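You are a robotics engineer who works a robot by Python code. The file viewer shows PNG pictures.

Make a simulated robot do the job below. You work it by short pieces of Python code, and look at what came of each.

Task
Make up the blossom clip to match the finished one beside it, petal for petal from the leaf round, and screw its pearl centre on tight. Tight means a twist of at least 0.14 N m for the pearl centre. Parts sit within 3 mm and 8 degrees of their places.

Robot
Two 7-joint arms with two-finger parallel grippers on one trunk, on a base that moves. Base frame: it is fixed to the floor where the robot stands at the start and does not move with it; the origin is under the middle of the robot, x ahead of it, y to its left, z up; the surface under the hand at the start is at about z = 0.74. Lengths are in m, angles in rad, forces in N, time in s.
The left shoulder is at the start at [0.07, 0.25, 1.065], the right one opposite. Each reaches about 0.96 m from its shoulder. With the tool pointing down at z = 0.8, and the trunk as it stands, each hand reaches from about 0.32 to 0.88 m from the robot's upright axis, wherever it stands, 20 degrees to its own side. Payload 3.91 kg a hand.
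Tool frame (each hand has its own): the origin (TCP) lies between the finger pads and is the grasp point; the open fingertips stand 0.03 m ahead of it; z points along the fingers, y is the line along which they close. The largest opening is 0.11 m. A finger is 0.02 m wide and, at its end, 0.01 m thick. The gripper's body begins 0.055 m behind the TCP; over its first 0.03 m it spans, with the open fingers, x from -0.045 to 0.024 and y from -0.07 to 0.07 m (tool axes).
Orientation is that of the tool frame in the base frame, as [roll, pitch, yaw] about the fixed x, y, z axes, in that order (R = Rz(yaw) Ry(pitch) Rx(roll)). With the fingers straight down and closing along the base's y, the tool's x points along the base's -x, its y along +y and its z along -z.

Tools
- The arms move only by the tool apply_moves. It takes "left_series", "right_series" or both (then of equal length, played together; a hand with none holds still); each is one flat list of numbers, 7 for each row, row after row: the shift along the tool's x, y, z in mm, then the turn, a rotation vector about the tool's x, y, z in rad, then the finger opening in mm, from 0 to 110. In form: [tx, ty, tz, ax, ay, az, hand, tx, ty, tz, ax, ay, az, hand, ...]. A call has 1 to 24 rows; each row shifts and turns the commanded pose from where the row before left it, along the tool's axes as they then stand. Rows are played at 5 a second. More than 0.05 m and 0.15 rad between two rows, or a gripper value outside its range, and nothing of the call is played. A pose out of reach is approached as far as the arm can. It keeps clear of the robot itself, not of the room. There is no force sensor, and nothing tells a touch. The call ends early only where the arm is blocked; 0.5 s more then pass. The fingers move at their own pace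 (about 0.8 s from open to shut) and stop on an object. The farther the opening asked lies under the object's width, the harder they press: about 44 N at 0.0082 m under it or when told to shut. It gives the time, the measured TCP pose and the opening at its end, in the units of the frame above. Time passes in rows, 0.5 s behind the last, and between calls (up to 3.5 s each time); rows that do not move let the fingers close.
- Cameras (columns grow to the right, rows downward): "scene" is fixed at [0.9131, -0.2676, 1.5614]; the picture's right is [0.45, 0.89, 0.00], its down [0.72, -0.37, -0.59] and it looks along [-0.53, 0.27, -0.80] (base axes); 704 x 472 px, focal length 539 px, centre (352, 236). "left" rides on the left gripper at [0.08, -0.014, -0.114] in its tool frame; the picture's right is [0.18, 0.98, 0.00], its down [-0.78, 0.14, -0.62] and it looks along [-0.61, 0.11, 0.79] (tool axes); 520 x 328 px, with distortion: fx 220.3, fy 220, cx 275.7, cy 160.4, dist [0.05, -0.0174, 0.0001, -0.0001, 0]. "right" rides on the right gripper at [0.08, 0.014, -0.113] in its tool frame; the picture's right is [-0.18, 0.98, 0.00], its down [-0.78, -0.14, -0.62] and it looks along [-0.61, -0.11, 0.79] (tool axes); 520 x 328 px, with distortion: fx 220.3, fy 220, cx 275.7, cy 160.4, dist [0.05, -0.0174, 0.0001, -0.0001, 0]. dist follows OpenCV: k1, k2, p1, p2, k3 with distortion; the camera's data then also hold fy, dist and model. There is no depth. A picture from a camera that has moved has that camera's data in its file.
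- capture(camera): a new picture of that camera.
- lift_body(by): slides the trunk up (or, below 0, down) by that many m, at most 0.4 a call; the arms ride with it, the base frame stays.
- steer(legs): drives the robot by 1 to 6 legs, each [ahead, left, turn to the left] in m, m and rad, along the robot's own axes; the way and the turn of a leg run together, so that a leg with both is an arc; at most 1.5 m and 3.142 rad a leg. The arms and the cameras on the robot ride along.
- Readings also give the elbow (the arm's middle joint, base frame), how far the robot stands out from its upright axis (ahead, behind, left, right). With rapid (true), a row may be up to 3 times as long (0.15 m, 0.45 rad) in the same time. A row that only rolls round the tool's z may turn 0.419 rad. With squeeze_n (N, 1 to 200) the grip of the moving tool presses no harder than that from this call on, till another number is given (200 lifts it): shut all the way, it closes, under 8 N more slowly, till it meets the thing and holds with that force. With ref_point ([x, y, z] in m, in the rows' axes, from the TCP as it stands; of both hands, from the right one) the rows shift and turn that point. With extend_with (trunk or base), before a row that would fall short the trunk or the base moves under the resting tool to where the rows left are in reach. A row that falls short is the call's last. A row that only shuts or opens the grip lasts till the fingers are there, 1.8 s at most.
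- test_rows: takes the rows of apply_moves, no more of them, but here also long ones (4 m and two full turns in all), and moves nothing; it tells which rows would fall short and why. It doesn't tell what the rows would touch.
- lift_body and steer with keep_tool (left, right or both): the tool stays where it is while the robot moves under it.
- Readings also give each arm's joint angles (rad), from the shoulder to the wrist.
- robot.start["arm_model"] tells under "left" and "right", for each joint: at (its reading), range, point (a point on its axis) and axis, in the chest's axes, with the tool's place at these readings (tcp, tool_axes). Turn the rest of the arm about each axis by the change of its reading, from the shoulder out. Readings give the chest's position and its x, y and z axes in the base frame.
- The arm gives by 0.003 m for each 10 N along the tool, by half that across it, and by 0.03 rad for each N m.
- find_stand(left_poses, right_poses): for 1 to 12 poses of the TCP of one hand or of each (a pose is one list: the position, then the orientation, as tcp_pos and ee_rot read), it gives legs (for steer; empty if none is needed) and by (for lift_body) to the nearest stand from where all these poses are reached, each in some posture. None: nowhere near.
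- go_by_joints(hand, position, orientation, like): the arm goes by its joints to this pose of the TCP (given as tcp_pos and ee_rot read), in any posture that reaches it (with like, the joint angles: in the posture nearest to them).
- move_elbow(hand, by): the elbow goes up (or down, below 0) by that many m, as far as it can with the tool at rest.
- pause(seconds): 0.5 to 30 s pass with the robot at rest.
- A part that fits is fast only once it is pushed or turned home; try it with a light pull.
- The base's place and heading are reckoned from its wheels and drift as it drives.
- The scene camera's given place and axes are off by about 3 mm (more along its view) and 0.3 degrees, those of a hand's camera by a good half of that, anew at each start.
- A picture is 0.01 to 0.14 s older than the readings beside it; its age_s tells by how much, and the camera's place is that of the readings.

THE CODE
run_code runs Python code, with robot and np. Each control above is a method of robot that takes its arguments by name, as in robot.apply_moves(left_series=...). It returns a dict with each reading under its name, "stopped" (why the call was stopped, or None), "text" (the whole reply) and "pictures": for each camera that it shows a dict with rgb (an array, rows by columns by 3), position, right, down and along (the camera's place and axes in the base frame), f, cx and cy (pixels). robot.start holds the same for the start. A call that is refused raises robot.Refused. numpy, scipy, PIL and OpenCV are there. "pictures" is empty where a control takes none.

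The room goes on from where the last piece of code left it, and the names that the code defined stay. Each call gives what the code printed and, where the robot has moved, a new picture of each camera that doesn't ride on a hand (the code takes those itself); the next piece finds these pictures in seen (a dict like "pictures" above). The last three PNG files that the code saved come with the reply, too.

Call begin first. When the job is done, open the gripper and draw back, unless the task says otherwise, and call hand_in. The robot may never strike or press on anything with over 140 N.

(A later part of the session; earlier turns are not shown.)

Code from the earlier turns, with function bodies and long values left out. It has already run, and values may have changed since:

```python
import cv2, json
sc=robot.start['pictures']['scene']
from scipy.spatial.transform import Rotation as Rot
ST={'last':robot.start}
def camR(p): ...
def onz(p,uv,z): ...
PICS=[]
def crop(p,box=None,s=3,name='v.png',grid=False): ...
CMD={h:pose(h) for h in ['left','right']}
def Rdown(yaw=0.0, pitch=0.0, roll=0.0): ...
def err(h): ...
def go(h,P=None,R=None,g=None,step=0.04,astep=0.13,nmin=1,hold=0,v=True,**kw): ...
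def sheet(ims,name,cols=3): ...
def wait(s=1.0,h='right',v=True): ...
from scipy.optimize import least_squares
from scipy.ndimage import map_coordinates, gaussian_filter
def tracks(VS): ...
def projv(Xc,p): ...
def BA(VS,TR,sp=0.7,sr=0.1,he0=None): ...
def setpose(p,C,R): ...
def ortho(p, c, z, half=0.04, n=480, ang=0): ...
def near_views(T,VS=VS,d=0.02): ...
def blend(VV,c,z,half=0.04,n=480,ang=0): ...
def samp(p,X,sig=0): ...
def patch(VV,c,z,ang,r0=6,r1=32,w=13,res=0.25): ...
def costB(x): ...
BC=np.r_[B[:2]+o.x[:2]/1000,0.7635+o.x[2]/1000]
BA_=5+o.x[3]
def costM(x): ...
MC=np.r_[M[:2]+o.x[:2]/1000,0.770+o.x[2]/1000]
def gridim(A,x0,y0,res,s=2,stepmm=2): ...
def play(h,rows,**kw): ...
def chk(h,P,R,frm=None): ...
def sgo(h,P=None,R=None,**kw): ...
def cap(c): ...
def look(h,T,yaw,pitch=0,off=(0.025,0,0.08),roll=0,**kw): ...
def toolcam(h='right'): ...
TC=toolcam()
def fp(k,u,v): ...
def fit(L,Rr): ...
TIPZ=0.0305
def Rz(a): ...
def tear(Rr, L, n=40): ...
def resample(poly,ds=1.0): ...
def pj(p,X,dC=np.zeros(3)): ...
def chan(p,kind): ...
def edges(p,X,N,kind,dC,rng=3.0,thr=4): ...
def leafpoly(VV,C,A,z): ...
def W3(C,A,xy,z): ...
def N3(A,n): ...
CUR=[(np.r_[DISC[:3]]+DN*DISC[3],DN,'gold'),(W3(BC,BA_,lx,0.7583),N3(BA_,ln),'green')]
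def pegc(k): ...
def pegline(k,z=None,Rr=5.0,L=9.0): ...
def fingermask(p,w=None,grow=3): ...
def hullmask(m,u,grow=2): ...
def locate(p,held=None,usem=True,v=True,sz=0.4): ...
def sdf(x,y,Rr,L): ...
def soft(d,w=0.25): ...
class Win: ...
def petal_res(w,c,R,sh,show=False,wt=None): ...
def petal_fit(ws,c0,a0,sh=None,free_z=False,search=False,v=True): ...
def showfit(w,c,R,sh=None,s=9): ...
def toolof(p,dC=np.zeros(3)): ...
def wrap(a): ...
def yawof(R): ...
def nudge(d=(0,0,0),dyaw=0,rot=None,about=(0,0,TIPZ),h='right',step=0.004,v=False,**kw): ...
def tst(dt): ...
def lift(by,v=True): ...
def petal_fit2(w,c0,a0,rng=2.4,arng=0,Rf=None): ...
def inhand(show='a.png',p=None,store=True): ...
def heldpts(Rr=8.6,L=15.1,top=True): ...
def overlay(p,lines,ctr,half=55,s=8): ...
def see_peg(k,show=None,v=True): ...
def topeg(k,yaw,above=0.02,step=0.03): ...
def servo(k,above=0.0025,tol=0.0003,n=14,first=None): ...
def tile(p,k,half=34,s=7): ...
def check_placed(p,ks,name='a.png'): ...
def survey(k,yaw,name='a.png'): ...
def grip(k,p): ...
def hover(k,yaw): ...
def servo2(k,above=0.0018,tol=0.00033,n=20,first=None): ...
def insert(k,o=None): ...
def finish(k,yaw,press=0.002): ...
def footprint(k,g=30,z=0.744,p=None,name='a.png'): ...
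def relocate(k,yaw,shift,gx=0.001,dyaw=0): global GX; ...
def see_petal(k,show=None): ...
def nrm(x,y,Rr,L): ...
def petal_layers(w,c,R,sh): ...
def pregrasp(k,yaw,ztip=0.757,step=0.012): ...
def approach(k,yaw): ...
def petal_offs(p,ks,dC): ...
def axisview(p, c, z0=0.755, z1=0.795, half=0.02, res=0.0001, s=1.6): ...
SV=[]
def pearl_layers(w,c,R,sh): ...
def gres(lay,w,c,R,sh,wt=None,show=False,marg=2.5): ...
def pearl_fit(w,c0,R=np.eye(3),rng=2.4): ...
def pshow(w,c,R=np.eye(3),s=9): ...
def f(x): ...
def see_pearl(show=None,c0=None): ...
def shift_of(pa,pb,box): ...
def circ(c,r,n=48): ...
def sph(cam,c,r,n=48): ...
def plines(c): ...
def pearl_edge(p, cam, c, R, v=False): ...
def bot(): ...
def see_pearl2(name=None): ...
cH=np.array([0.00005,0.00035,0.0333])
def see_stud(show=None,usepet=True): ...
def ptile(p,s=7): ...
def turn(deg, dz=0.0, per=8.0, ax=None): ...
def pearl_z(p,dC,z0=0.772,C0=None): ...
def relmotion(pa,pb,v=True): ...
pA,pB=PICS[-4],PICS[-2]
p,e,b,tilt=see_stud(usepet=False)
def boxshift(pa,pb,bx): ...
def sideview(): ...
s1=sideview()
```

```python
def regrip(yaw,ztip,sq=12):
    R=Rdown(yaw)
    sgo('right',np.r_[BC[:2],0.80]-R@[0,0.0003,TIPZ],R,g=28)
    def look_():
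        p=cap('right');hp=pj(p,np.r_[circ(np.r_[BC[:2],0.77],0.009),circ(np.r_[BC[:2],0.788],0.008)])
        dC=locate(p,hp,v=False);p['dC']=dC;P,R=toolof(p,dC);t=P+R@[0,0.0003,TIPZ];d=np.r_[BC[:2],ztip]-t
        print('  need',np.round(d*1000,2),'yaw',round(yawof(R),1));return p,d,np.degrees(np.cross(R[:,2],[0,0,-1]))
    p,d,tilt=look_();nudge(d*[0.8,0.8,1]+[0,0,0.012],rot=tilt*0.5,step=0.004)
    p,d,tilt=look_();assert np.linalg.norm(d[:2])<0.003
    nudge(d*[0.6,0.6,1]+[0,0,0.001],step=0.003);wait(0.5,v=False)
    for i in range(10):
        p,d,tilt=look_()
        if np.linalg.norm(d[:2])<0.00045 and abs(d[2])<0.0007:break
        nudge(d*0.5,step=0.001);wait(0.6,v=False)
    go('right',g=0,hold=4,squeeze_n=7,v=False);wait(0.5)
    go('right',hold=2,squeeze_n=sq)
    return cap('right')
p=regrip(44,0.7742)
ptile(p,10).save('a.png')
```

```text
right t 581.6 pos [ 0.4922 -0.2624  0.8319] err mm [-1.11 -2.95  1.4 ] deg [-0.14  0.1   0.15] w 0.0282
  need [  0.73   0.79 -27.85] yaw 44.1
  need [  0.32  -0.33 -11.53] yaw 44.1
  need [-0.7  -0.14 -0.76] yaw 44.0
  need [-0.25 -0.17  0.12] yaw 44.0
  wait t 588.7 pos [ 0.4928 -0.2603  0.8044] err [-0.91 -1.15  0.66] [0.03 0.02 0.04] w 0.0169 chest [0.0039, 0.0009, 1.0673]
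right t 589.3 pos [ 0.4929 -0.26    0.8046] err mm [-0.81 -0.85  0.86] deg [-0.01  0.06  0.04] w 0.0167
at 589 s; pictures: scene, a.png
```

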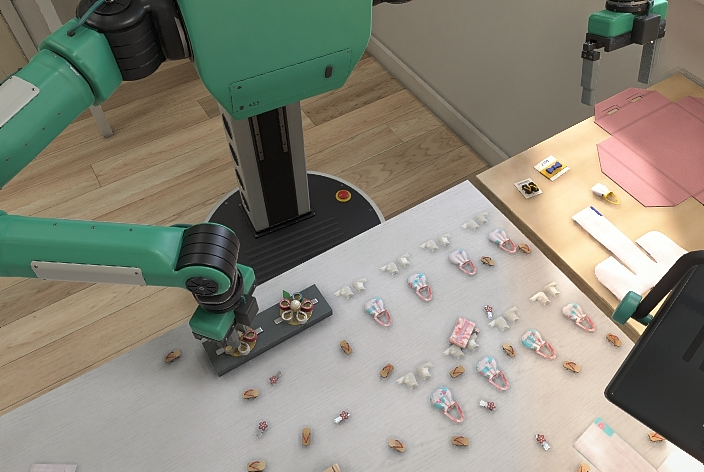

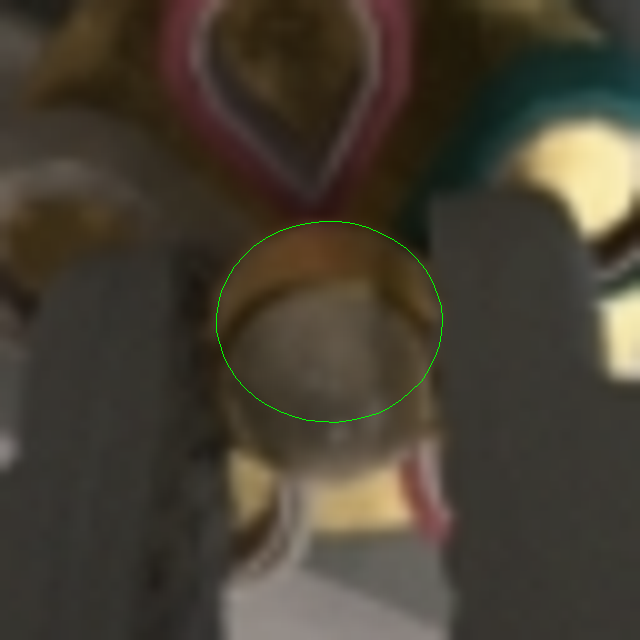

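```python
def leafang(p):
    # heading of the clip from its leaf
    im=p['rgb'].astype(float);g=im[...,1]-np.maximum(im[...,0],im[...,2]*1.15)
    m=np.zeros((328,520),np.uint8);hullmask(m,pj(p,CUR[1][0]),6);fm=fingermask(p,p['w'],1)
    uv=np.round(pj(p,CUR[1][0])).astype(int).clip(0,[519,327])
    if fm[uv[:,1],uv[:,0]].mean()>0.02:return np.nan
    yy,xx=np.nonzero((m>0)&(g>0.5*np.percentile(g[m>0],85)))
    X=onz(p,np.c_[xx,yy],0.7583).mean(0)-BC
    return round(wrap(np.degrees(np.arctan2(X[1],X[0]))-BA_-180),1)
def screw(n,deg=20,pitch=0.0017,per=5):
    ims=[]
    for i in range(n):
        turn(deg,dz=-pitch*deg/360,per=per);p=cap('right');er=err('right')
        tz=(toolof(p)[0]+toolof(p)[1]@[0,0,TIPZ])[2]
        print('yaw',round(yawof(CMD['right'][1]),1),'j7',ST['last']['right_joint angles'][6],'w',p['w'],'lag deg',round(wrap(yawof(toolof(p)[1])-yawof(CMD['right'][1])),2),'err',np.round(er[0],1),'tipz',round(tz*1000,1),'leaf',leafang(p))
        ims.append(ptile(p,5))
    sheet(ims,'a.png',4)
nudge([0,0,-0.0008])
screw(8)
```

```text
yaw 24.0 j7 -2.484 w 0.0164 lag deg 0.11 err [-0.4 -1.1  1.3] tipz 773.4 leaf 0.1
yaw 4.0 j7 -2.131 w 0.0164 lag deg -0.0 err [-2.1 -1.7  1.9] tipz 774.0 leaf 0.0
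yaw -16.0 j7 -1.785 w 0.0164 lag deg 0.17 err [-2.4 -1.8  1.9] tipz 774.0 leaf 1.5
yaw -36.0 j7 -1.438 w 0.0164 lag deg 0.05 err [-1.8 -1.9  2.6] tipz 774.9 leaf 0.5
yaw -56.0 j7 -1.089 w 0.0164 lag deg 0.18 err [-2.  -1.8  2.6] tipz 774.4 leaf 1.1
yaw -76.0 j7 -0.738 w 0.0164 lag deg 0.02 err [-2.2 -0.9  2.4] tipz 774.3 leaf -0.7
yaw -96.0 j7 -0.384 w 0.0164 lag deg -0.22 err [-1.4 -1.1  1.9] tipz 774.3 leaf nan
yaw -116.0 j7 -0.04 w 0.0164 lag deg -0.25 err [-1.2 -1.4  2.1] tipz 774.6 leaf nan
at 599 s; pictures: scene, a.png
```

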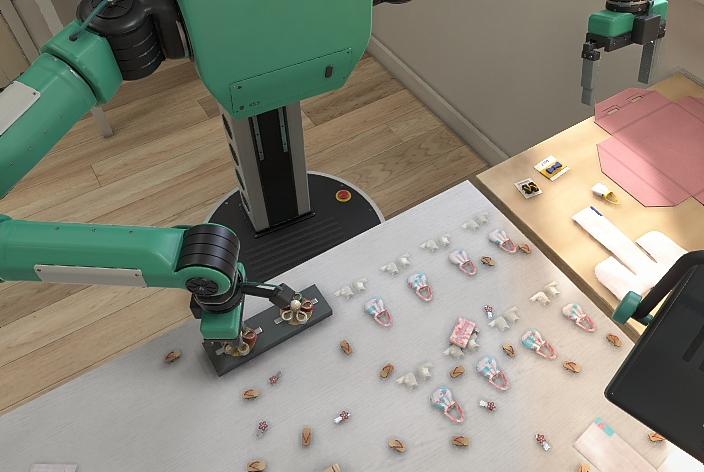

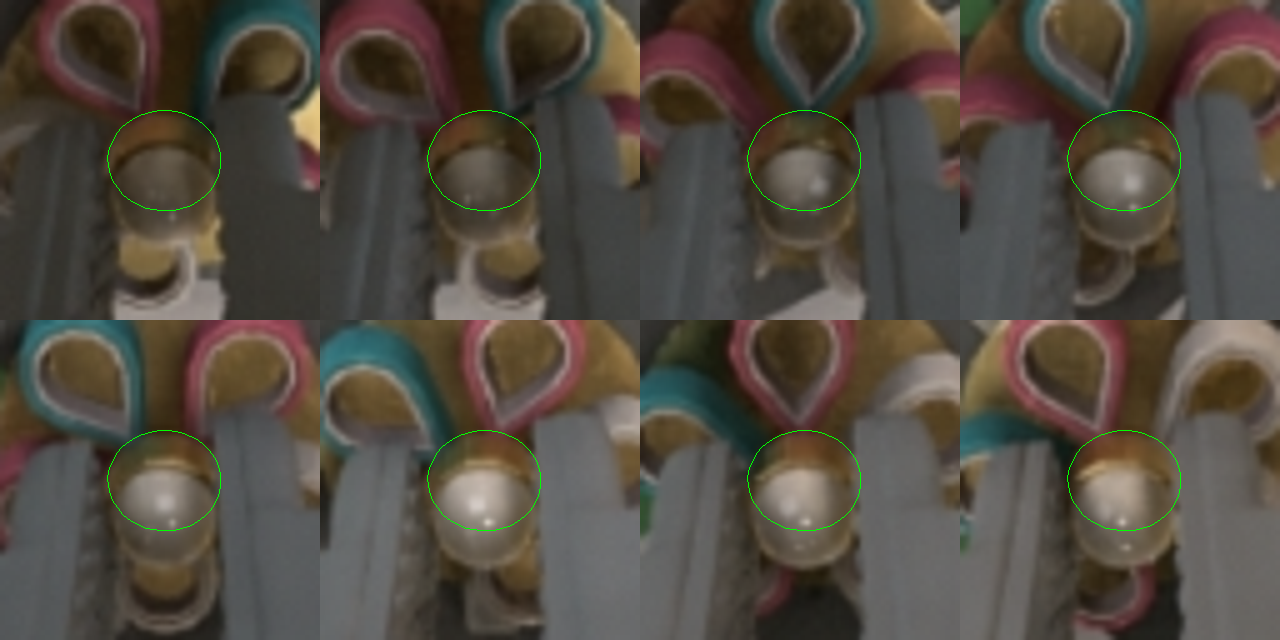

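```python
screw(8,pitch=0.001)
```

```text
yaw -136.0 j7 0.309 w 0.0164 lag deg -0.1 err [-1.2 -1.5  2.1] tipz 773.6 leaf nan
yaw -156.0 j7 0.66 w 0.0164 lag deg -0.21 err [-1.6 -1.5  2.4] tipz 774.2 leaf nan
yaw -176.0 j7 1.007 w 0.0164 lag deg -0.17 err [-1.6 -1.5  2.6] tipz 774.7 leaf nan
yaw 164.0 j7 1.347 w 0.0164 lag deg -0.08 err [-0.8 -2.5  2.3] tipz 774.0 leaf nan
yaw 144.0 j7 1.696 w 0.0164 lag deg -0.12 err [-1.  -2.1  2.7] tipz 774.3 leaf nan
yaw 124.0 j7 2.049 w 0.0164 lag deg -0.15 err [-1.3 -1.9  2.3] tipz 774.1 leaf nan
yaw 104.0 j7 2.393 w 0.0164 lag deg -0.19 err [-1.4 -2.3  2.5] tipz 773.8 leaf nan
yaw 84.0 j7 2.737 w 0.0164 lag deg -0.2 err [-0.6 -2.5  2.8] tipz 774.5 leaf 0.2
at 608 s; pictures: scene, a.png
```

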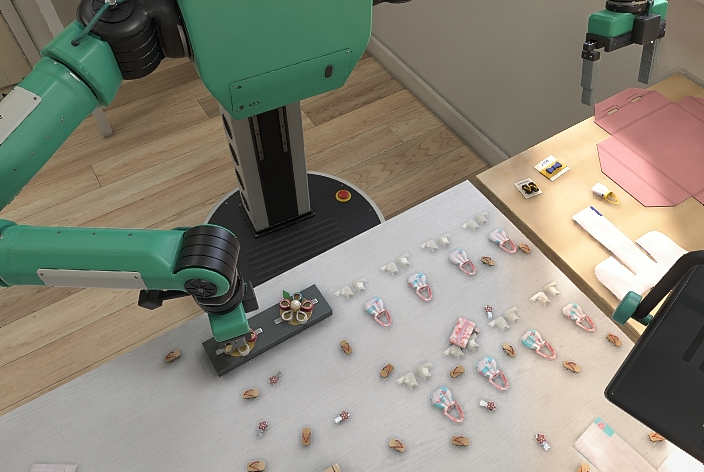

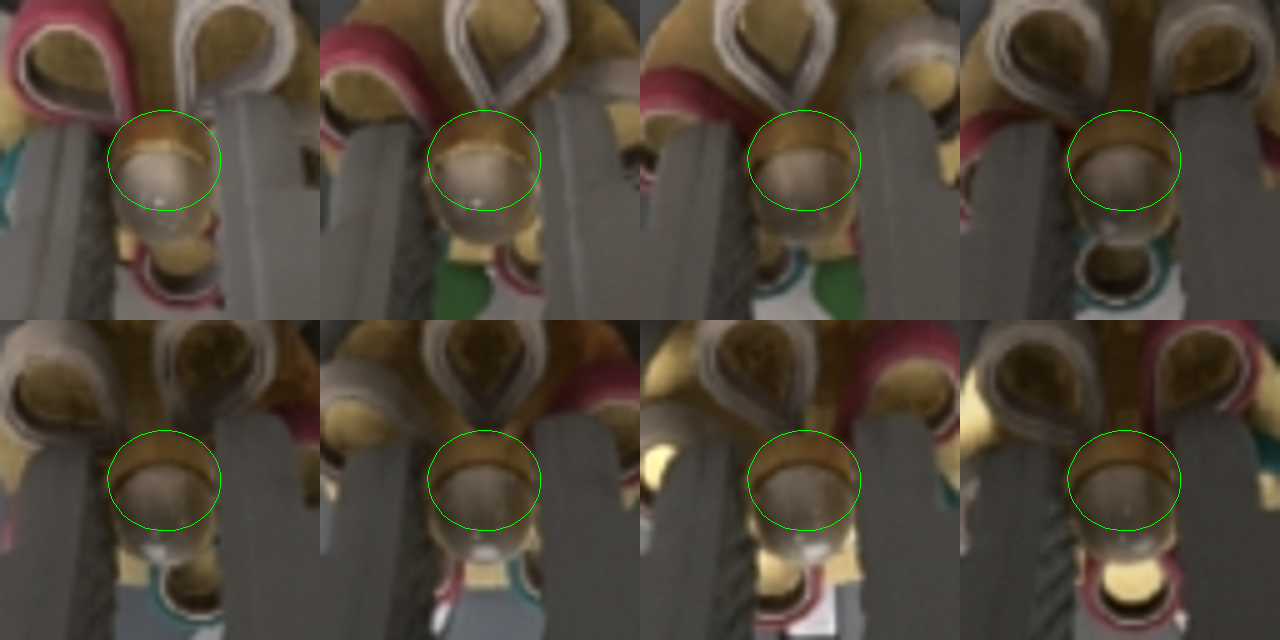

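```python
def letgo():
    go('right',g=28,hold=2)
    nudge([0,0,0.012],step=0.004)
    nudge([0,0,0.028],step=0.008)
letgo()
s2=sideview()
sheet([axisview(s1['q'],BC),axisview(s2['q'],BC),axisview(SV[1]['q'],MC)],'a.png',3)
```

```text
right t 609.4 pos [ 0.494  -0.2611  0.8048] err mm [ 0.19 -2.08  3.06] deg [-0.23 -0.06 -0.2 ] w 0.0285
right t 618.4 pos [ 0.4883 -0.2622  0.8613] err mm [-1.7 -2.2  1.3] deg [-0.11  0.14 -0.27] w 0.0695
right t 624.9 pos [ 0.4884 -0.2607  0.8632] err mm [-1.6 -0.7  3.2] deg [-0.09  0.29 -0.32] w 0.0695
right t 627.2 pos [ 0.4753 -0.2615  0.8407] err mm [-2.17 -2.27  2.03] deg [ 0.2   0.23 -0.09] w 0.0695
  locate d [0.37 0.45 0.1 ] n 66 med 0.14
at 628 s; pictures: scene, a.png
```

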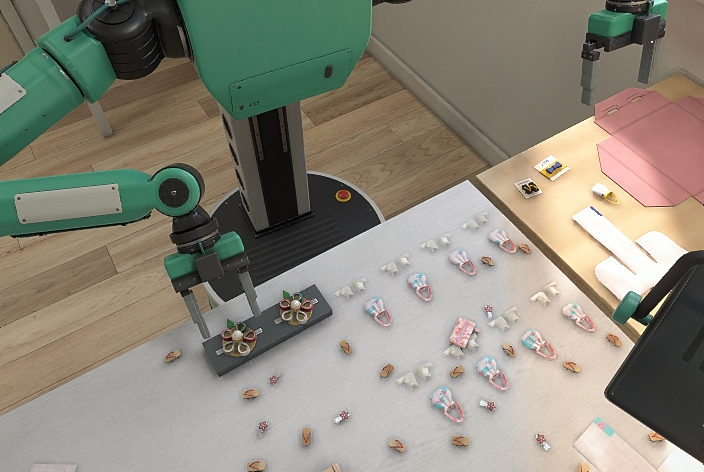

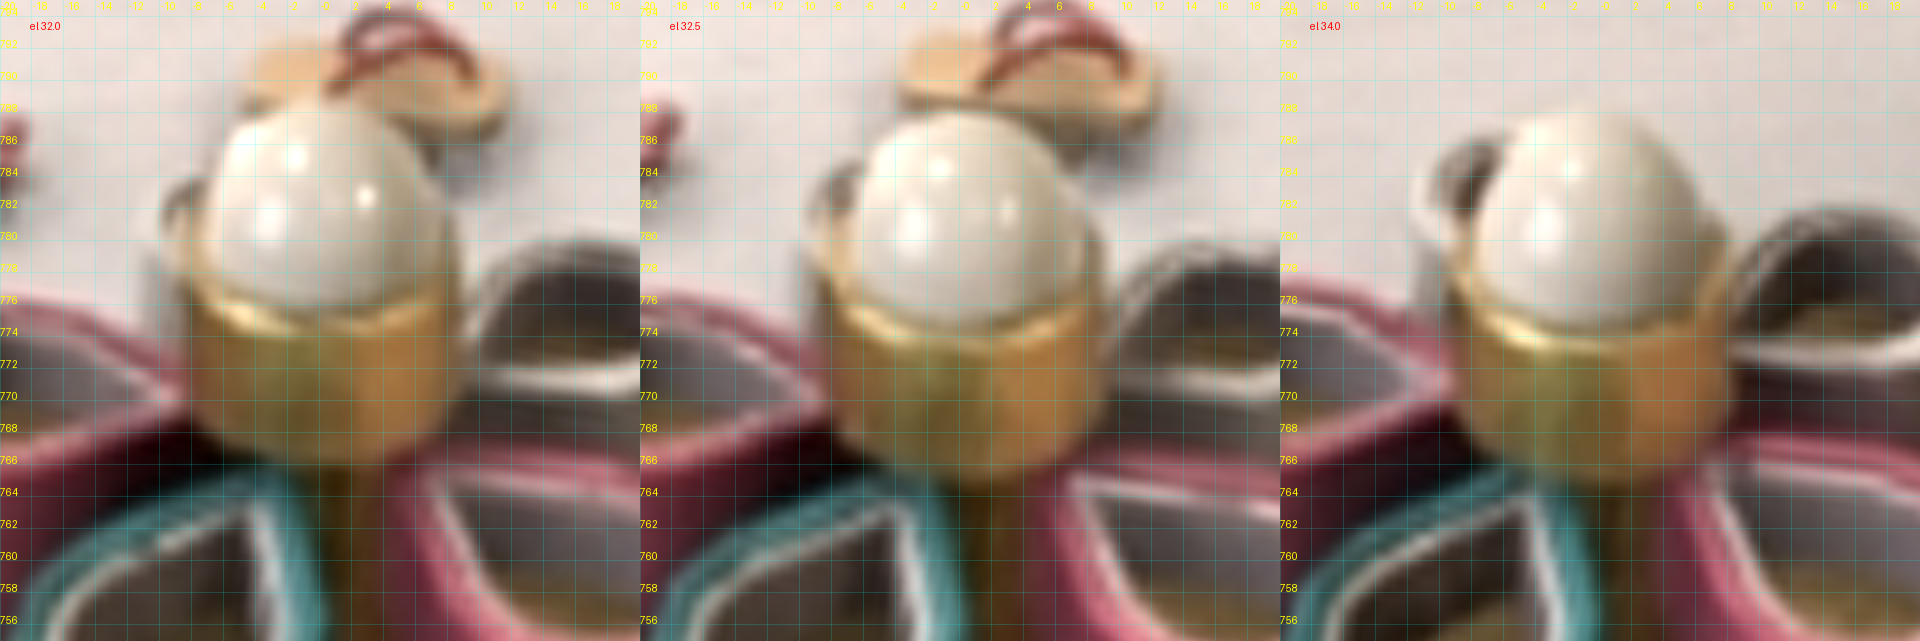

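```python
p=regrip(24,0.7730)
nudge([0,0,-0.0015])
screw(8,pitch=0.001)
```

```text
right t 630.5 pos [ 0.4916 -0.2625  0.8337] err mm [-1.62 -3.    3.2 ] deg [-0.21  0.1  -0.02] w 0.0302
  need [  2.02   1.43 -30.31] yaw 23.9
  need [ -0.41  -0.05 -11.67] yaw 23.9
  need [ 0.52  0.28 -1.11] yaw 23.9
  need [-0.28 -0.07 -0.51] yaw 23.9
  wait t 638.5 pos [ 0.4932 -0.2605  0.8042] err [-1.61 -2.2   3.23] [ 0.03  0.32 -0.07] w 0.0175 chest [0.0021, -0.0003, 1.0632]
right t 639.2 pos [ 0.4932 -0.2605  0.8042] err mm [-1.61 -2.2   3.23] deg [ 0.03  0.32 -0.07] w 0.0175
yaw 4.0 j7 -2.129 w 0.0176 lag deg -0.16 err [-1.8 -1.3  3.9] tipz 772.5 leaf -0.8
yaw -16.0 j7 -1.782 w 0.0175 lag deg -0.07 err [-1.5 -1.3  3.7] tipz 772.9 leaf -0.1
yaw -36.0 j7 -1.435 w 0.0175 lag deg -0.17 err [-1.6 -1.4  3.7] tipz 772.5 leaf -0.1
yaw -56.0 j7 -1.087 w 0.0175 lag deg -0.15 err [-1.6 -1.6  3.8] tipz 772.4 leaf -0.3
yaw -76.0 j7 -0.747 w 0.0175 lag deg 0.04 err [-0.2 -2.1  4.8] tipz 773.2 leaf 1.1
yaw -96.0 j7 -0.396 w 0.0175 lag deg -0.01 err [-0.3 -2.3  4.8] tipz 772.9 leaf nan
yaw -116.0 j7 -0.044 w 0.0175 lag deg -0.22 err [-0.5 -2.1  4.7] tipz 772.7 leaf nan
yaw -136.0 j7 0.3 w 0.0175 lag deg -0.1 err [-0.6 -2.3  4.8] tipz 773.0 leaf nan
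at 649 s; pictures: scene, a.png
```

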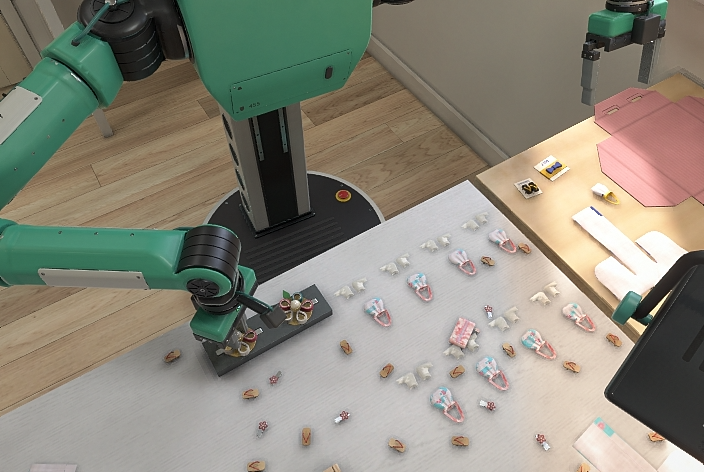

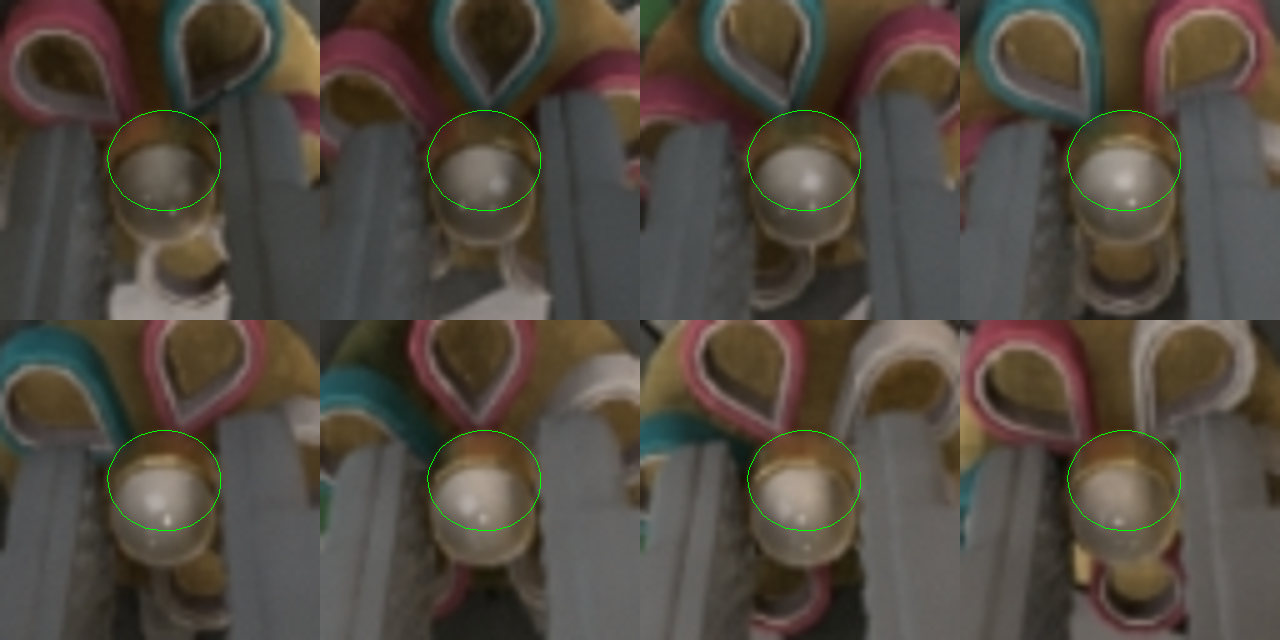

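```python
screw(7,pitch=0.001)
```

```text
yaw -156.0 j7 0.648 w 0.0175 lag deg 0.08 err [-3.7 -3.6  3.9] tipz 772.3 leaf nan
yaw -176.0 j7 0.993 w 0.0175 lag deg -0.14 err [-3.5 -3.8  4. ] tipz 772.1 leaf nan
yaw 164.0 j7 1.349 w 0.0175 lag deg -0.1 err [-3.7 -3.5  3.8] tipz 771.9 leaf nan
yaw 144.0 j7 1.696 w 0.0175 lag deg -0.18 err [-3.8 -3.1  4. ] tipz 772.2 leaf nan
yaw 124.0 j7 2.042 w 0.0175 lag deg -0.12 err [-3.5 -3.4  3.9] tipz 771.5 leaf nan
yaw 104.0 j7 2.386 w 0.0175 lag deg -0.11 err [-3.7 -3.6  4.1] tipz 772.0 leaf nan
yaw 84.0 j7 2.73 w 0.0175 lag deg 0.09 err [-3.6 -3.4  4. ] tipz 772.3 leaf 1.8
at 657 s; pictures: scene, a.png
```

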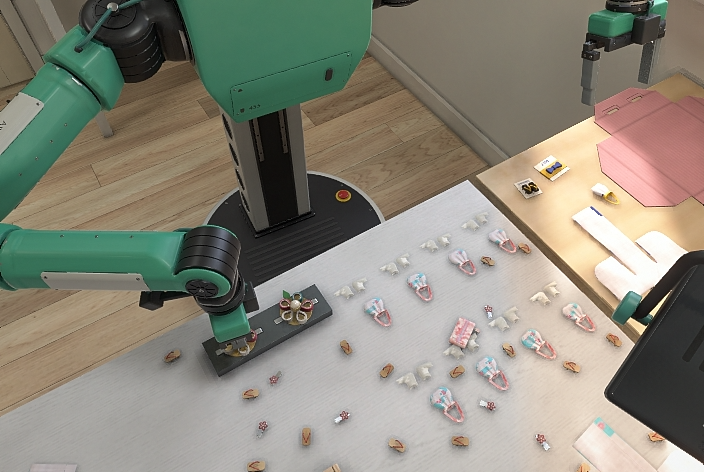

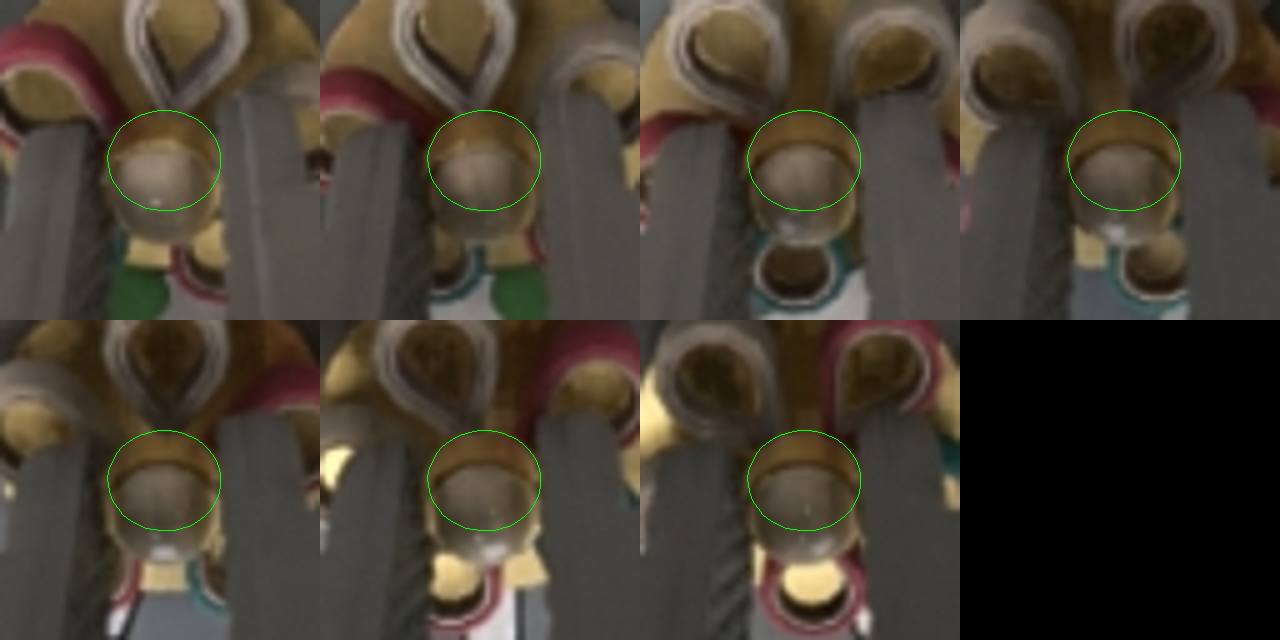

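```python
nudge([0,0,0.001])
letgo()
s3=sideview()
sheet([axisview(s2['q'],BC),axisview(s3['q'],BC),axisview(SV[1]['q'],MC)],'b.png',3)
p=regrip(16.5,0.7726)
```

```text
right t 658.5 pos [ 0.4909 -0.2618  0.8032] err mm [-4.09 -3.65  3.57] deg [ 0.03  0.22 -0.08] w 0.0286
right t 667.9 pos [ 0.4883 -0.2621  0.8641] err mm [-1.7 -2.1  4.1] deg [-0.07  0.1  -0.21] w 0.0701
right t 674.4 pos [ 0.4879 -0.2627  0.863 ] err mm [-2.1 -2.7  3. ] deg [-0.15  0.11  0.03] w 0.0701
right t 676.7 pos [ 0.4752 -0.2609  0.8427] err mm [-2.27 -1.67  4.03] deg [ 0.07  0.12 -0.09] w 0.0701
  locate d [-0.89  0.43 -0.39] n 62 med 0.13
right t 680.2 pos [ 0.491  -0.2635  0.834 ] err mm [-2.18 -3.98  3.5 ] deg [-0.24  0.29 -0.08] w 0.0279
  need [  1.4    2.75 -31.55] yaw 16.4
  need [  0.74  -1.43 -11.02] yaw 16.4
  need [-0.16  0.35 -1.22] yaw 16.4
  need [ 0.34  0.45 -0.38] yaw 16.4
  need [-0.96 -0.75 -0.01] yaw 16.4
  need [ 0.15 -0.6   0.53] yaw 16.4
  need [-0.3  -0.09 -0.75] yaw 16.4
  need [-0.28 -0.12 -0.73] yaw 16.4
  need [ 0.32 -0.   -0.07] yaw 16.4
  wait t 693.6 pos [ 0.4907 -0.26    0.8032] err [-3.37 -1.4   3.56] [-0.16  0.06 -0.19] w 0.0167 chest [0.0029, 0.0009, 1.065]
right t 694.3 pos [ 0.4907 -0.2601  0.8032] err mm [-3.37 -1.5   3.56] deg [-0.16  0.06 -0.19] w 0.0167
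at 694 s; pictures: scene, b.png
```

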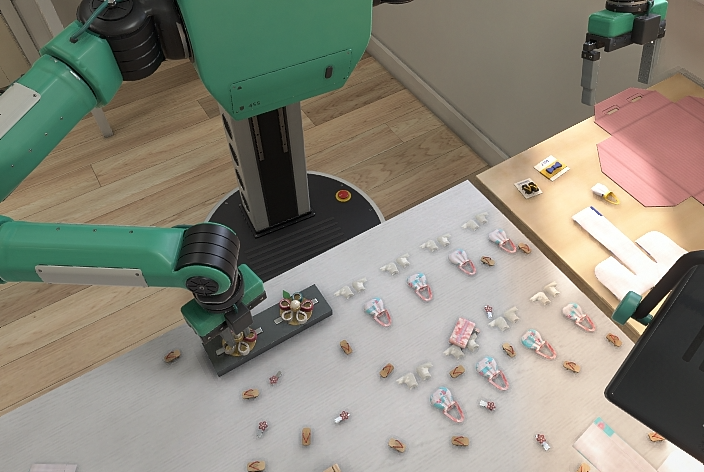

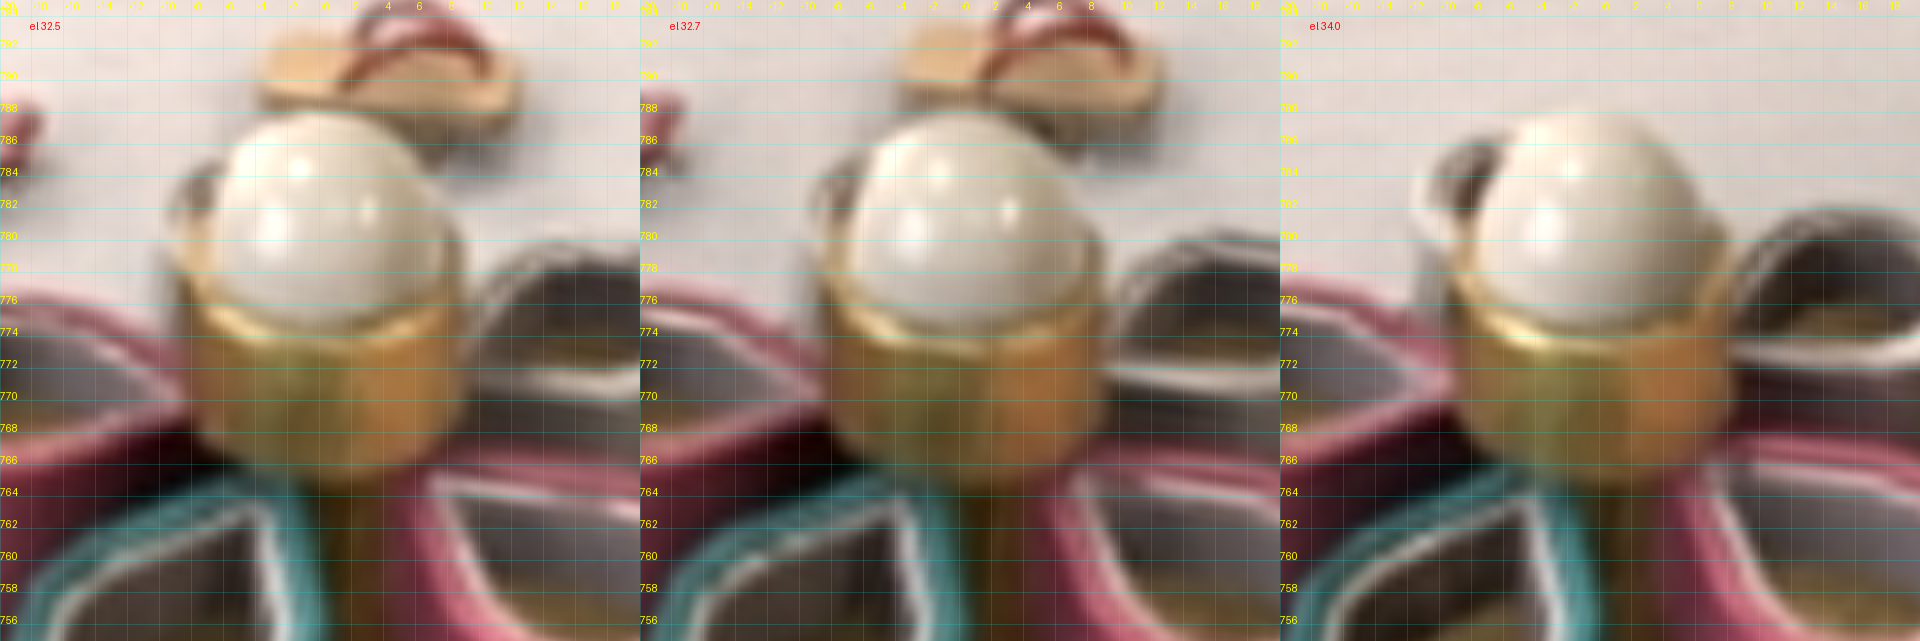

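```python
def screw2(n,deg=15,pitch=0.0008,per=4,stop=True):
    ims=[];w0=None
    for i in range(n):
        turn(deg,dz=-pitch*deg/360,per=per);p=cap('right');er=err('right')
        tz=(toolof(p)[0]+toolof(p)[1]@[0,0,TIPZ])[2];lag=wrap(yawof(toolof(p)[1])-yawof(CMD['right'][1]))
        print('yaw',round(yawof(CMD['right'][1]),1),'j7',ST['last']['right_joint angles'][6],'w',p['w'],'lag deg',round(lag,2),'err',np.round(er[0],1),'tipz',round(tz*1000,1),'leaf',leafang(p))
        ims.append(ptile(p,5))
        if i==0:w0=p['w']
        if stop and (abs(p['w']-w0)>0.00035 or lag>0.45):break
    sheet(ims[-12:],'a.png',4)
nudge([0,0,-0.001])
screw2(19)
```

```text
yaw 1.5 j7 -2.094 w 0.0162 lag deg 0.06 err [-0.9 -1.1  4.7] tipz 772.9 leaf -0.2
yaw -13.5 j7 -1.831 w 0.0162 lag deg 0.15 err [-2.9 -0.2  4.7] tipz 772.7 leaf -1.3
yaw -28.5 j7 -1.574 w 0.0162 lag deg 0.28 err [-2.7 -0.4  4.8] tipz 772.5 leaf -1.4
yaw -43.5 j7 -1.306 w 0.0162 lag deg 0.02 err [-2.6  0.1  4.7] tipz 772.3 leaf -1.7
yaw -58.5 j7 -1.049 w 0.0162 lag deg -0.09 err [-2.8 -0.5  4.7] tipz 772.8 leaf -0.6
yaw -73.5 j7 -0.789 w 0.0162 lag deg -0.0 err [-2.3 -0.7  4.8] tipz 772.4 leaf -0.7
yaw -88.5 j7 -0.531 w 0.0162 lag deg 0.18 err [-2.4 -0.9  4.7] tipz 772.8 leaf nan
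yaw -103.5 j7 -0.267 w 0.0162 lag deg -0.02 err [-2.1 -1.4  4.2] tipz 772.5 leaf nan
yaw -118.5 j7 -0.01 w 0.0162 lag deg 0.15 err [-2.1 -1.3  4.2] tipz 772.2 leaf nan
yaw -133.5 j7 0.251 w 0.0162 lag deg 0.16 err [-2.1 -1.6  4.3] tipz 772.1 leaf nan
yaw -148.5 j7 0.513 w 0.0162 lag deg 0.05 err [-1.9 -1.7  4.2] tipz 772.1 leaf nan
yaw -163.5 j7 0.771 w 0.0162 lag deg -0.0 err [-1.9 -1.9  4.3] tipz 772.6 leaf nan
yaw -178.5 j7 1.033 w 0.0162 lag deg 0.11 err [-2.2 -1.4  4.3] tipz 771.8 leaf nan
yaw 166.5 j7 1.295 w 0.0162 lag deg -0.05 err [-2.2 -1.5  4.2] tipz 772.1 leaf nan
yaw 151.5 j7 1.552 w 0.0162 lag deg 0.1 err [-2.5 -1.6  4.3] tipz 771.9 leaf nan
yaw 136.5 j7 1.817 w 0.0162 lag deg 0.02 err [-2.6 -1.5  4.2] tipz 771.5 leaf nan
yaw 121.5 j7 2.079 w 0.0162 lag deg -0.09 err [-3.  -1.6  4.3] tipz 771.8 leaf nan
yaw 106.5 j7 2.34 w 0.0162 lag deg -0.22 err [-3.  -1.6  4.3] tipz 772.5 leaf nan
yaw 91.5 j7 2.592 w 0.0162 lag deg 0.21 err [-3.2 -2.9  4.2] tipz 772.3 leaf 0.3
at 716 s; pictures: scene, a.png
```

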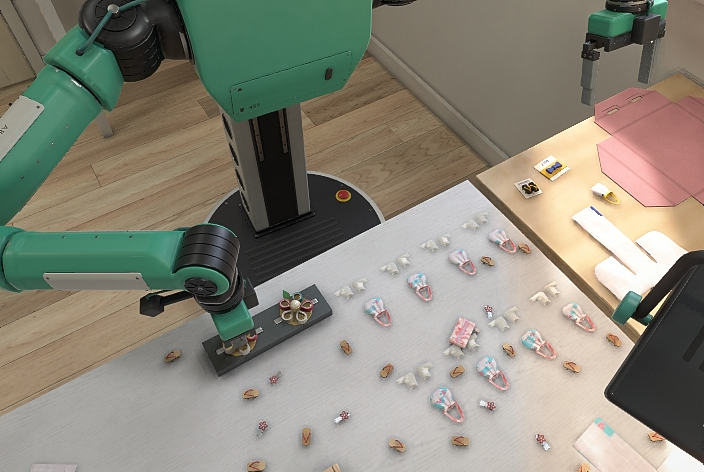

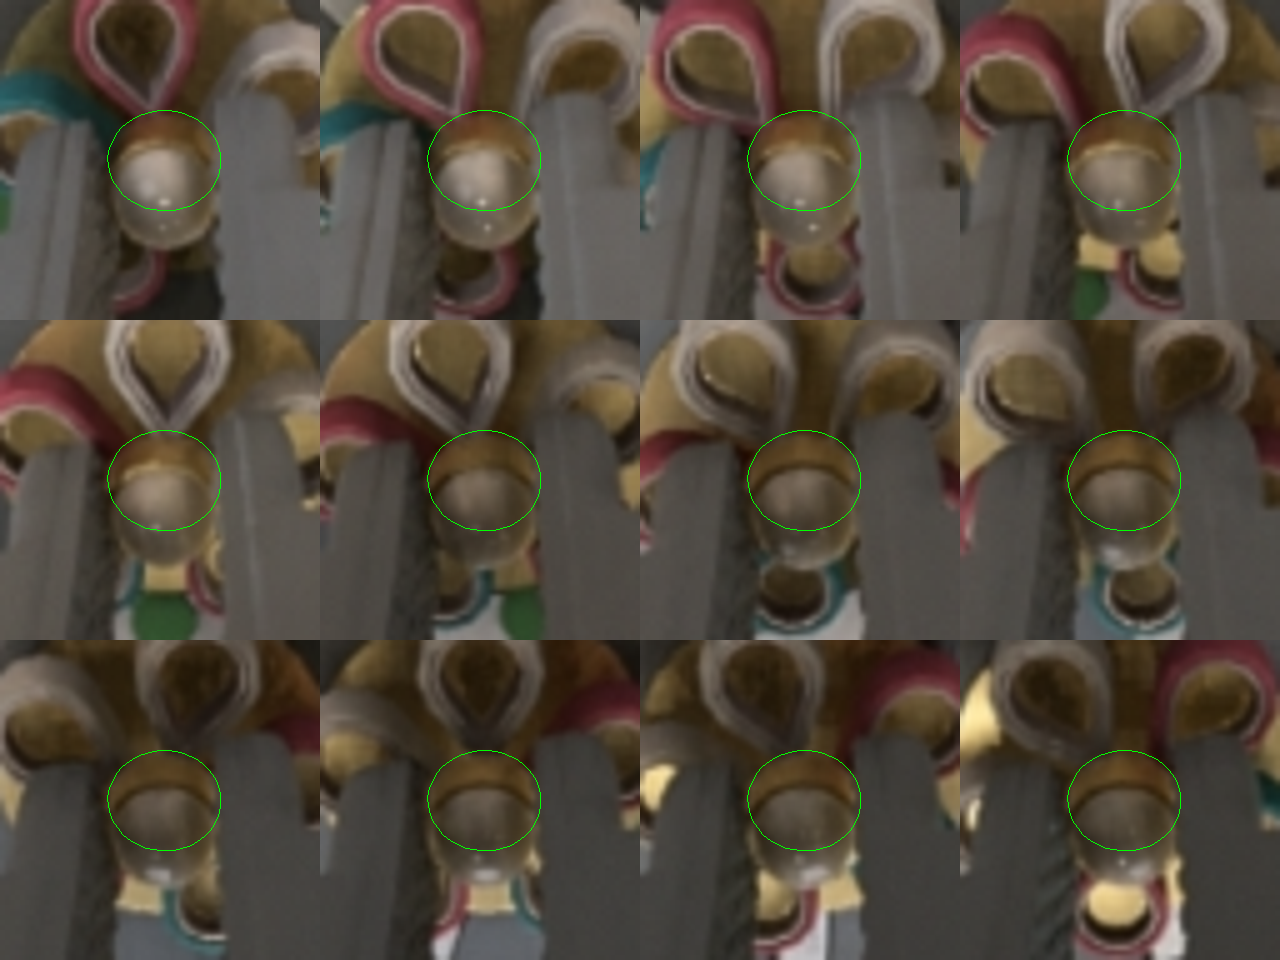

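```python
s=cap('scene')
def jigshift(s):
    return {n:boxshift(sc,s,bx) for n,bx in dict(c1=(308,279,324,291),c2=(324,306,340,324),c3=(212,366,230,383),model=(278,288,314,324),sandal=(338,338,355,356)).items()}
print(jigshift(s))
nudge([0,0,0.001])
letgo()
s4=sideview()
sheet([axisview(s3['q'],BC),axisview(s4['q'],BC),axisview(SV[1]['q'],MC)],'b.png',3)
s=cap('scene');print(jigshift(s))
sheet([crop(sc,(195,275,345,385),6,None),crop(s,(195,275,345,385),6,None)],'c.png',2)
```

```text
{'c1': array([-0.11, -0.05]), 'c2': array([-0.14,  0.13]), 'c3': array([-0.33, -0.25]), 'model': array([-0.11, -0.08]), 'sandal': array([-0.03, -0.02])}
right t 717.6 pos [ 0.4914 -0.2618  0.8026] err mm [-2.92 -3.35  3.59] deg [ 0.18 -0.14 -0.25] w 0.0284
right t 726.5 pos [ 0.487  -0.2629  0.8636] err mm [-3.  -2.9  3.6] deg [-0.07  0.1   0.08] w 0.0703
right t 732.9 pos [ 0.4875 -0.2616  0.8637] err mm [-2.5 -1.6  3.7] deg [0.09 0.23 0.21] w 0.0703
right t 735.2 pos [ 0.475  -0.2608  0.8423] err mm [-2.47 -1.57  3.63] deg [ 0.15  0.23 -0.07] w 0.0703
  locate d [ 1.   -0.38  0.33] n 59 med 0.13
{'c1': array([-0.13, -0.08]), 'c2': array([-0.14,  0.1 ]), 'c3': array([-0.24, -0.32]), 'model': array([-0.11, -0.09]), 'sandal': array([ 0.05, -0.08])}
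at 736 s; pictures: scene, b.png, c.png
```

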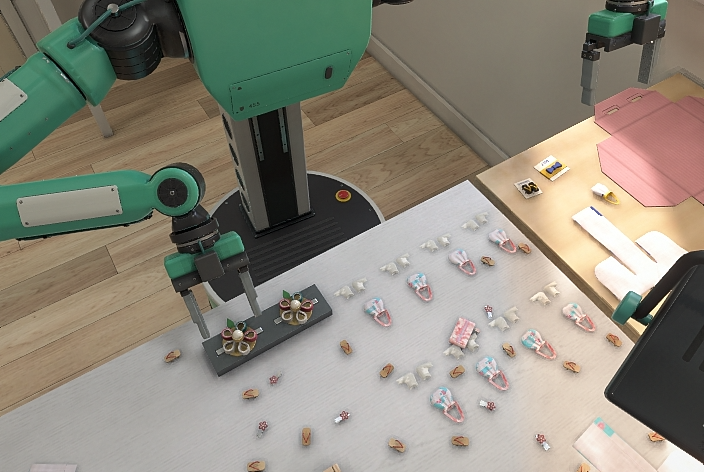

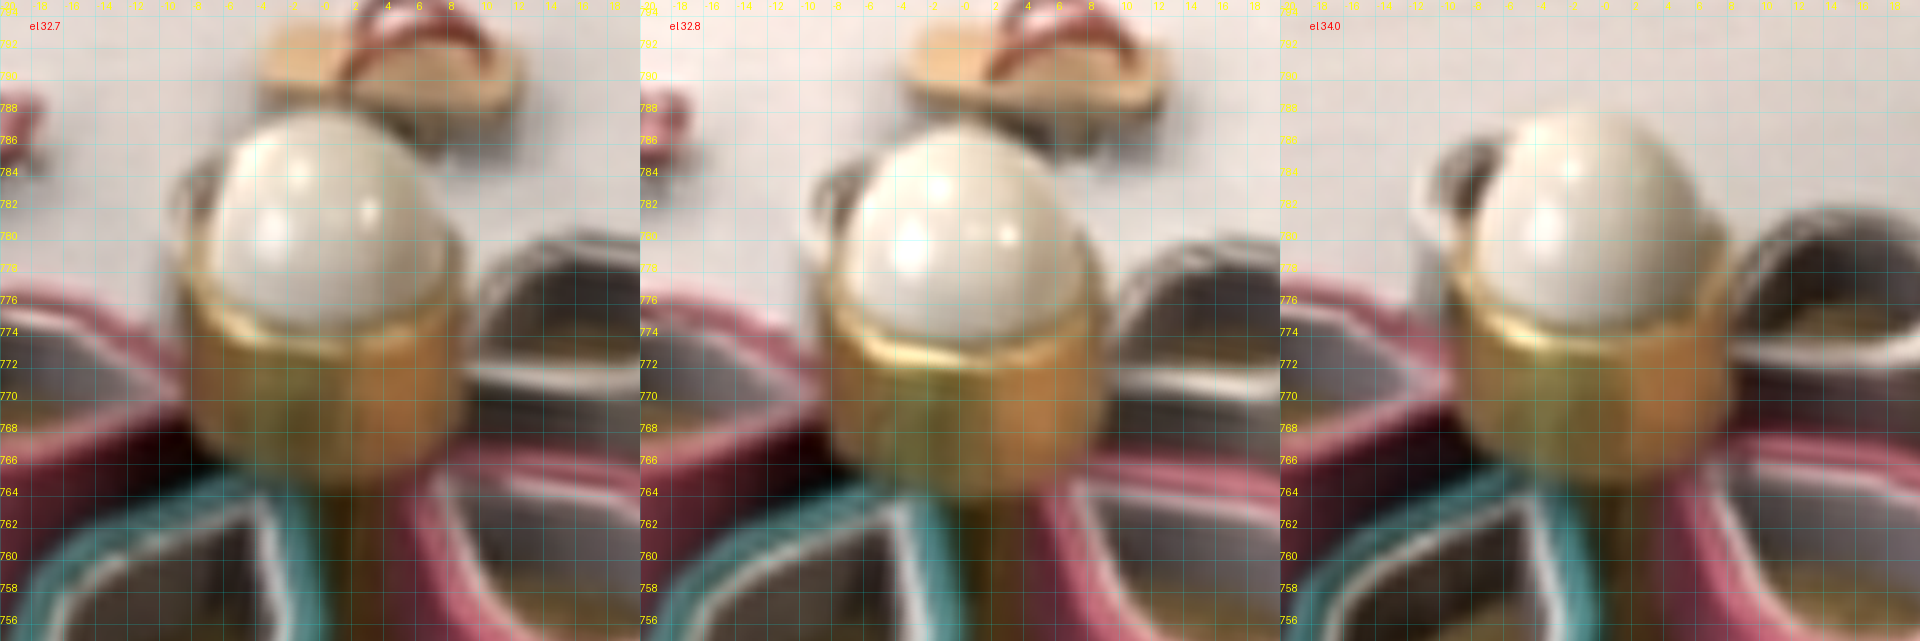

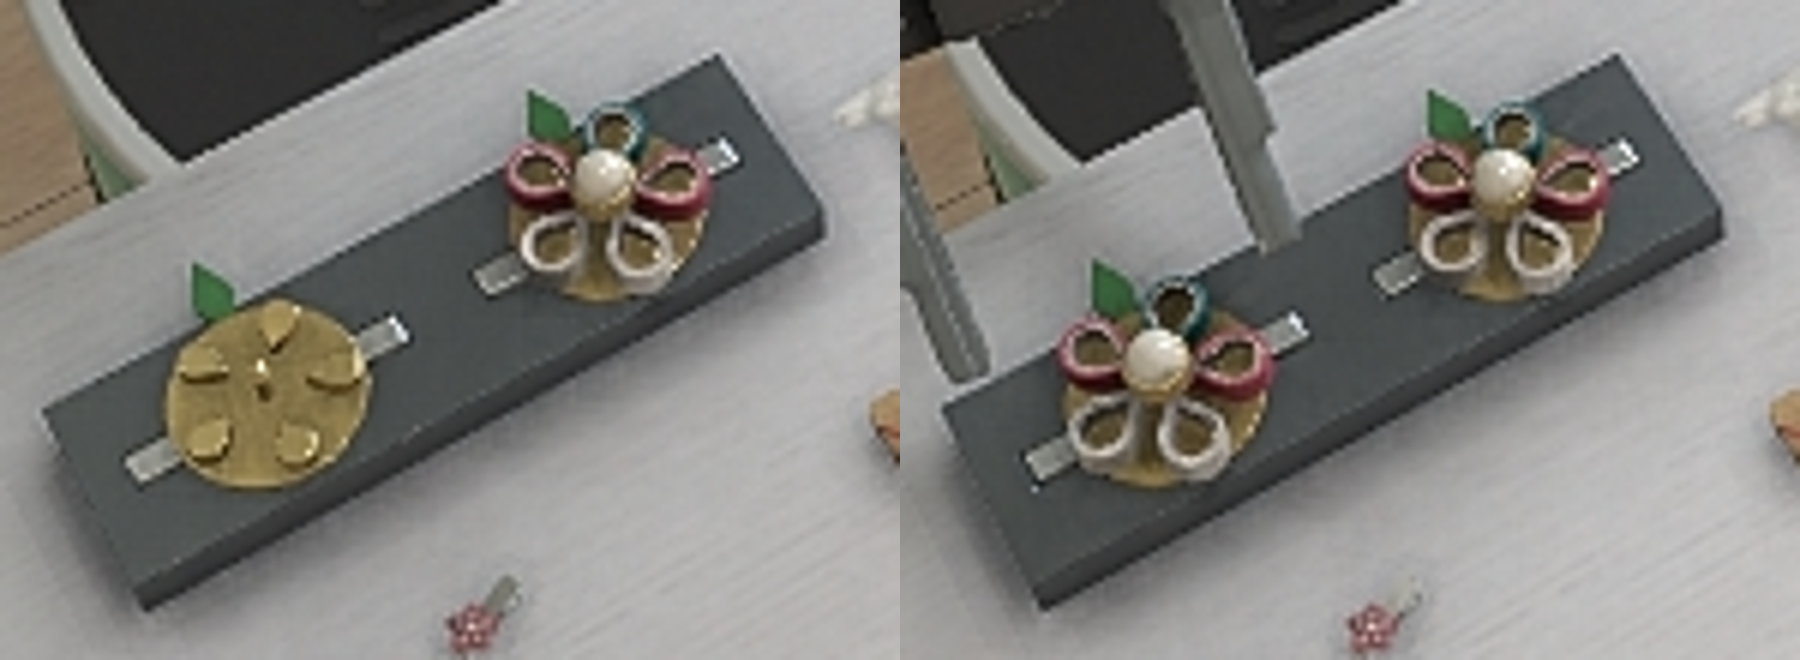

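```python
p=regrip(46.5,0.7724)
nudge([0,0,-0.0012])
sref=cap('scene')
def jigmove(s,s0):
    return np.r_[boxshift(s0,s,(324,306,340,324)),boxshift(s0,s,(212,366,230,383))]
def tight(n,deg=5,stopw=0.0006):
    ims=[];w0=ST['last']['right_width']
    for i in range(n):
        turn(deg,per=1.7);p=cap('right');er=err('right');s=cap('scene');jm=jigmove(s,sref)
        tz=(toolof(p)[0]+toolof(p)[1]@[0,0,TIPZ])[2];lag=wrap(yawof(toolof(p)[1])-yawof(CMD['right'][1]))
        print('yaw',round(yawof(CMD['right'][1]),1),'j7',ST['last']['right_joint angles'][6],'w',p['w'],'lag',round(lag,2),'err',np.round(er[0],1),'tipz',round(tz*1000,1),'leaf',leafang(p),'jig px',jm)
        ims.append(ptile(p,5))
        if abs(p['w']-w0)>stopw or abs(jm[:2]).max()>1.0:break
    sheet(ims[-12:],'a.png',4)
tight(12)
```

```text
right t 739.1 pos [ 0.4894 -0.2608  0.836 ] err mm [-3.92 -1.36  5.5 ] deg [ 0.02  0.19 -0.06] w 0.0284
  need [  2.11   2.   -33.22] yaw 46.5
  need [  0.28  -0.11 -11.78] yaw 46.4
  need [-1.52 -0.27 -0.74] yaw 46.4
  need [ 0.37  0.36 -0.3 ] yaw 46.4
  need [-0.05 -0.12 -0.85] yaw 46.5
  need [-0.03 -0.09 -0.83] yaw 46.5
  need [-0.4   0.38  0.1 ] yaw 46.5
  need [-0.24 -1.45  0.64] yaw 46.5
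  need [ 0.03 -0.43 -0.33] yaw 46.4
  wait t 751.8 pos [ 0.4918 -0.2599  0.8031] err [-2.39 -1.41  5.59] [-0.54 -0.    0.  ] w 0.0163 chest [0.0033, -0.001, 1.0588]
right t 752.5 pos [ 0.492  -0.2589  0.8027] err mm [-2.19 -0.41  5.19] deg [ 0.15  0.22 -0.06] w 0.016
yaw 41.5 j7 -2.794 w 0.016 lag 0.1 err [-2.4 -0.3  5.6] tipz 771.4 leaf -2.0 jig px [-0.01  0.01  0.13 -0.04]
yaw 36.5 j7 -2.704 w 0.016 lag -0.02 err [-2.2 -0.3  5.6] tipz 771.6 leaf -1.5 jig px [ 0.    0.01  0.17 -0.06]
yaw 31.5 j7 -2.616 w 0.016 lag 0.14 err [-2.5 -0.2  5.6] tipz 771.4 leaf -1.5 jig px [-0.    0.01  0.26 -0.08]
yaw 26.5 j7 -2.527 w 0.016 lag 0.02 err [-2.3 -0.2  5.6] tipz 771.1 leaf -1.2 jig px [ 0.01  0.01  0.29 -0.1 ]
yaw 21.5 j7 -2.442 w 0.016 lag -0.05 err [-2.2 -0.2  5.6] tipz 771.4 leaf -1.5 jig px [ 0.02  0.01  0.29 -0.09]
yaw 16.5 j7 -2.358 w 0.016 lag 0.34 err [-2.7 -0.4  5.6] tipz 771.3 leaf -0.8 jig px [ 0.01 -0.    0.28 -0.1 ]
yaw 11.5 j7 -2.269 w 0.016 lag -0.03 err [-2.3 -0.1  5.6] tipz 771.1 leaf -2.2 jig px [ 0.02  0.    0.26 -0.09]
yaw 6.5 j7 -2.189 w 0.016 lag 0.22 err [-1.8 -2.2  5.1] tipz 771.2 leaf -0.6 jig px [ 0.   -0.02  0.22 -0.07]
yaw 1.5 j7 -2.098 w 0.016 lag 0.07 err [-2.2 -2.2  5.1] tipz 771.1 leaf 0.4 jig px [ 0.   -0.01  0.21 -0.08]
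yaw -3.5 j7 -2.012 w 0.016 lag 0.02 err [-1.9 -2.5  5.2] tipz 771.8 leaf 0.6 jig px [-0.   -0.01  0.21 -0.08]
yaw -8.5 j7 -1.923 w 0.016 lag 0.02 err [-1.9 -1.9  5. ] tipz 771.1 leaf 0.1 jig px [ 0.01 -0.02  0.22 -0.08]
yaw -13.5 j7 -1.838 w 0.016 lag 0.0 err [-1.6 -2.4  5.1] tipz 771.3 leaf 0.6 jig px [ 0.01  0.01  0.24 -0.11]
at 764 s; pictures: scene, a.png
```

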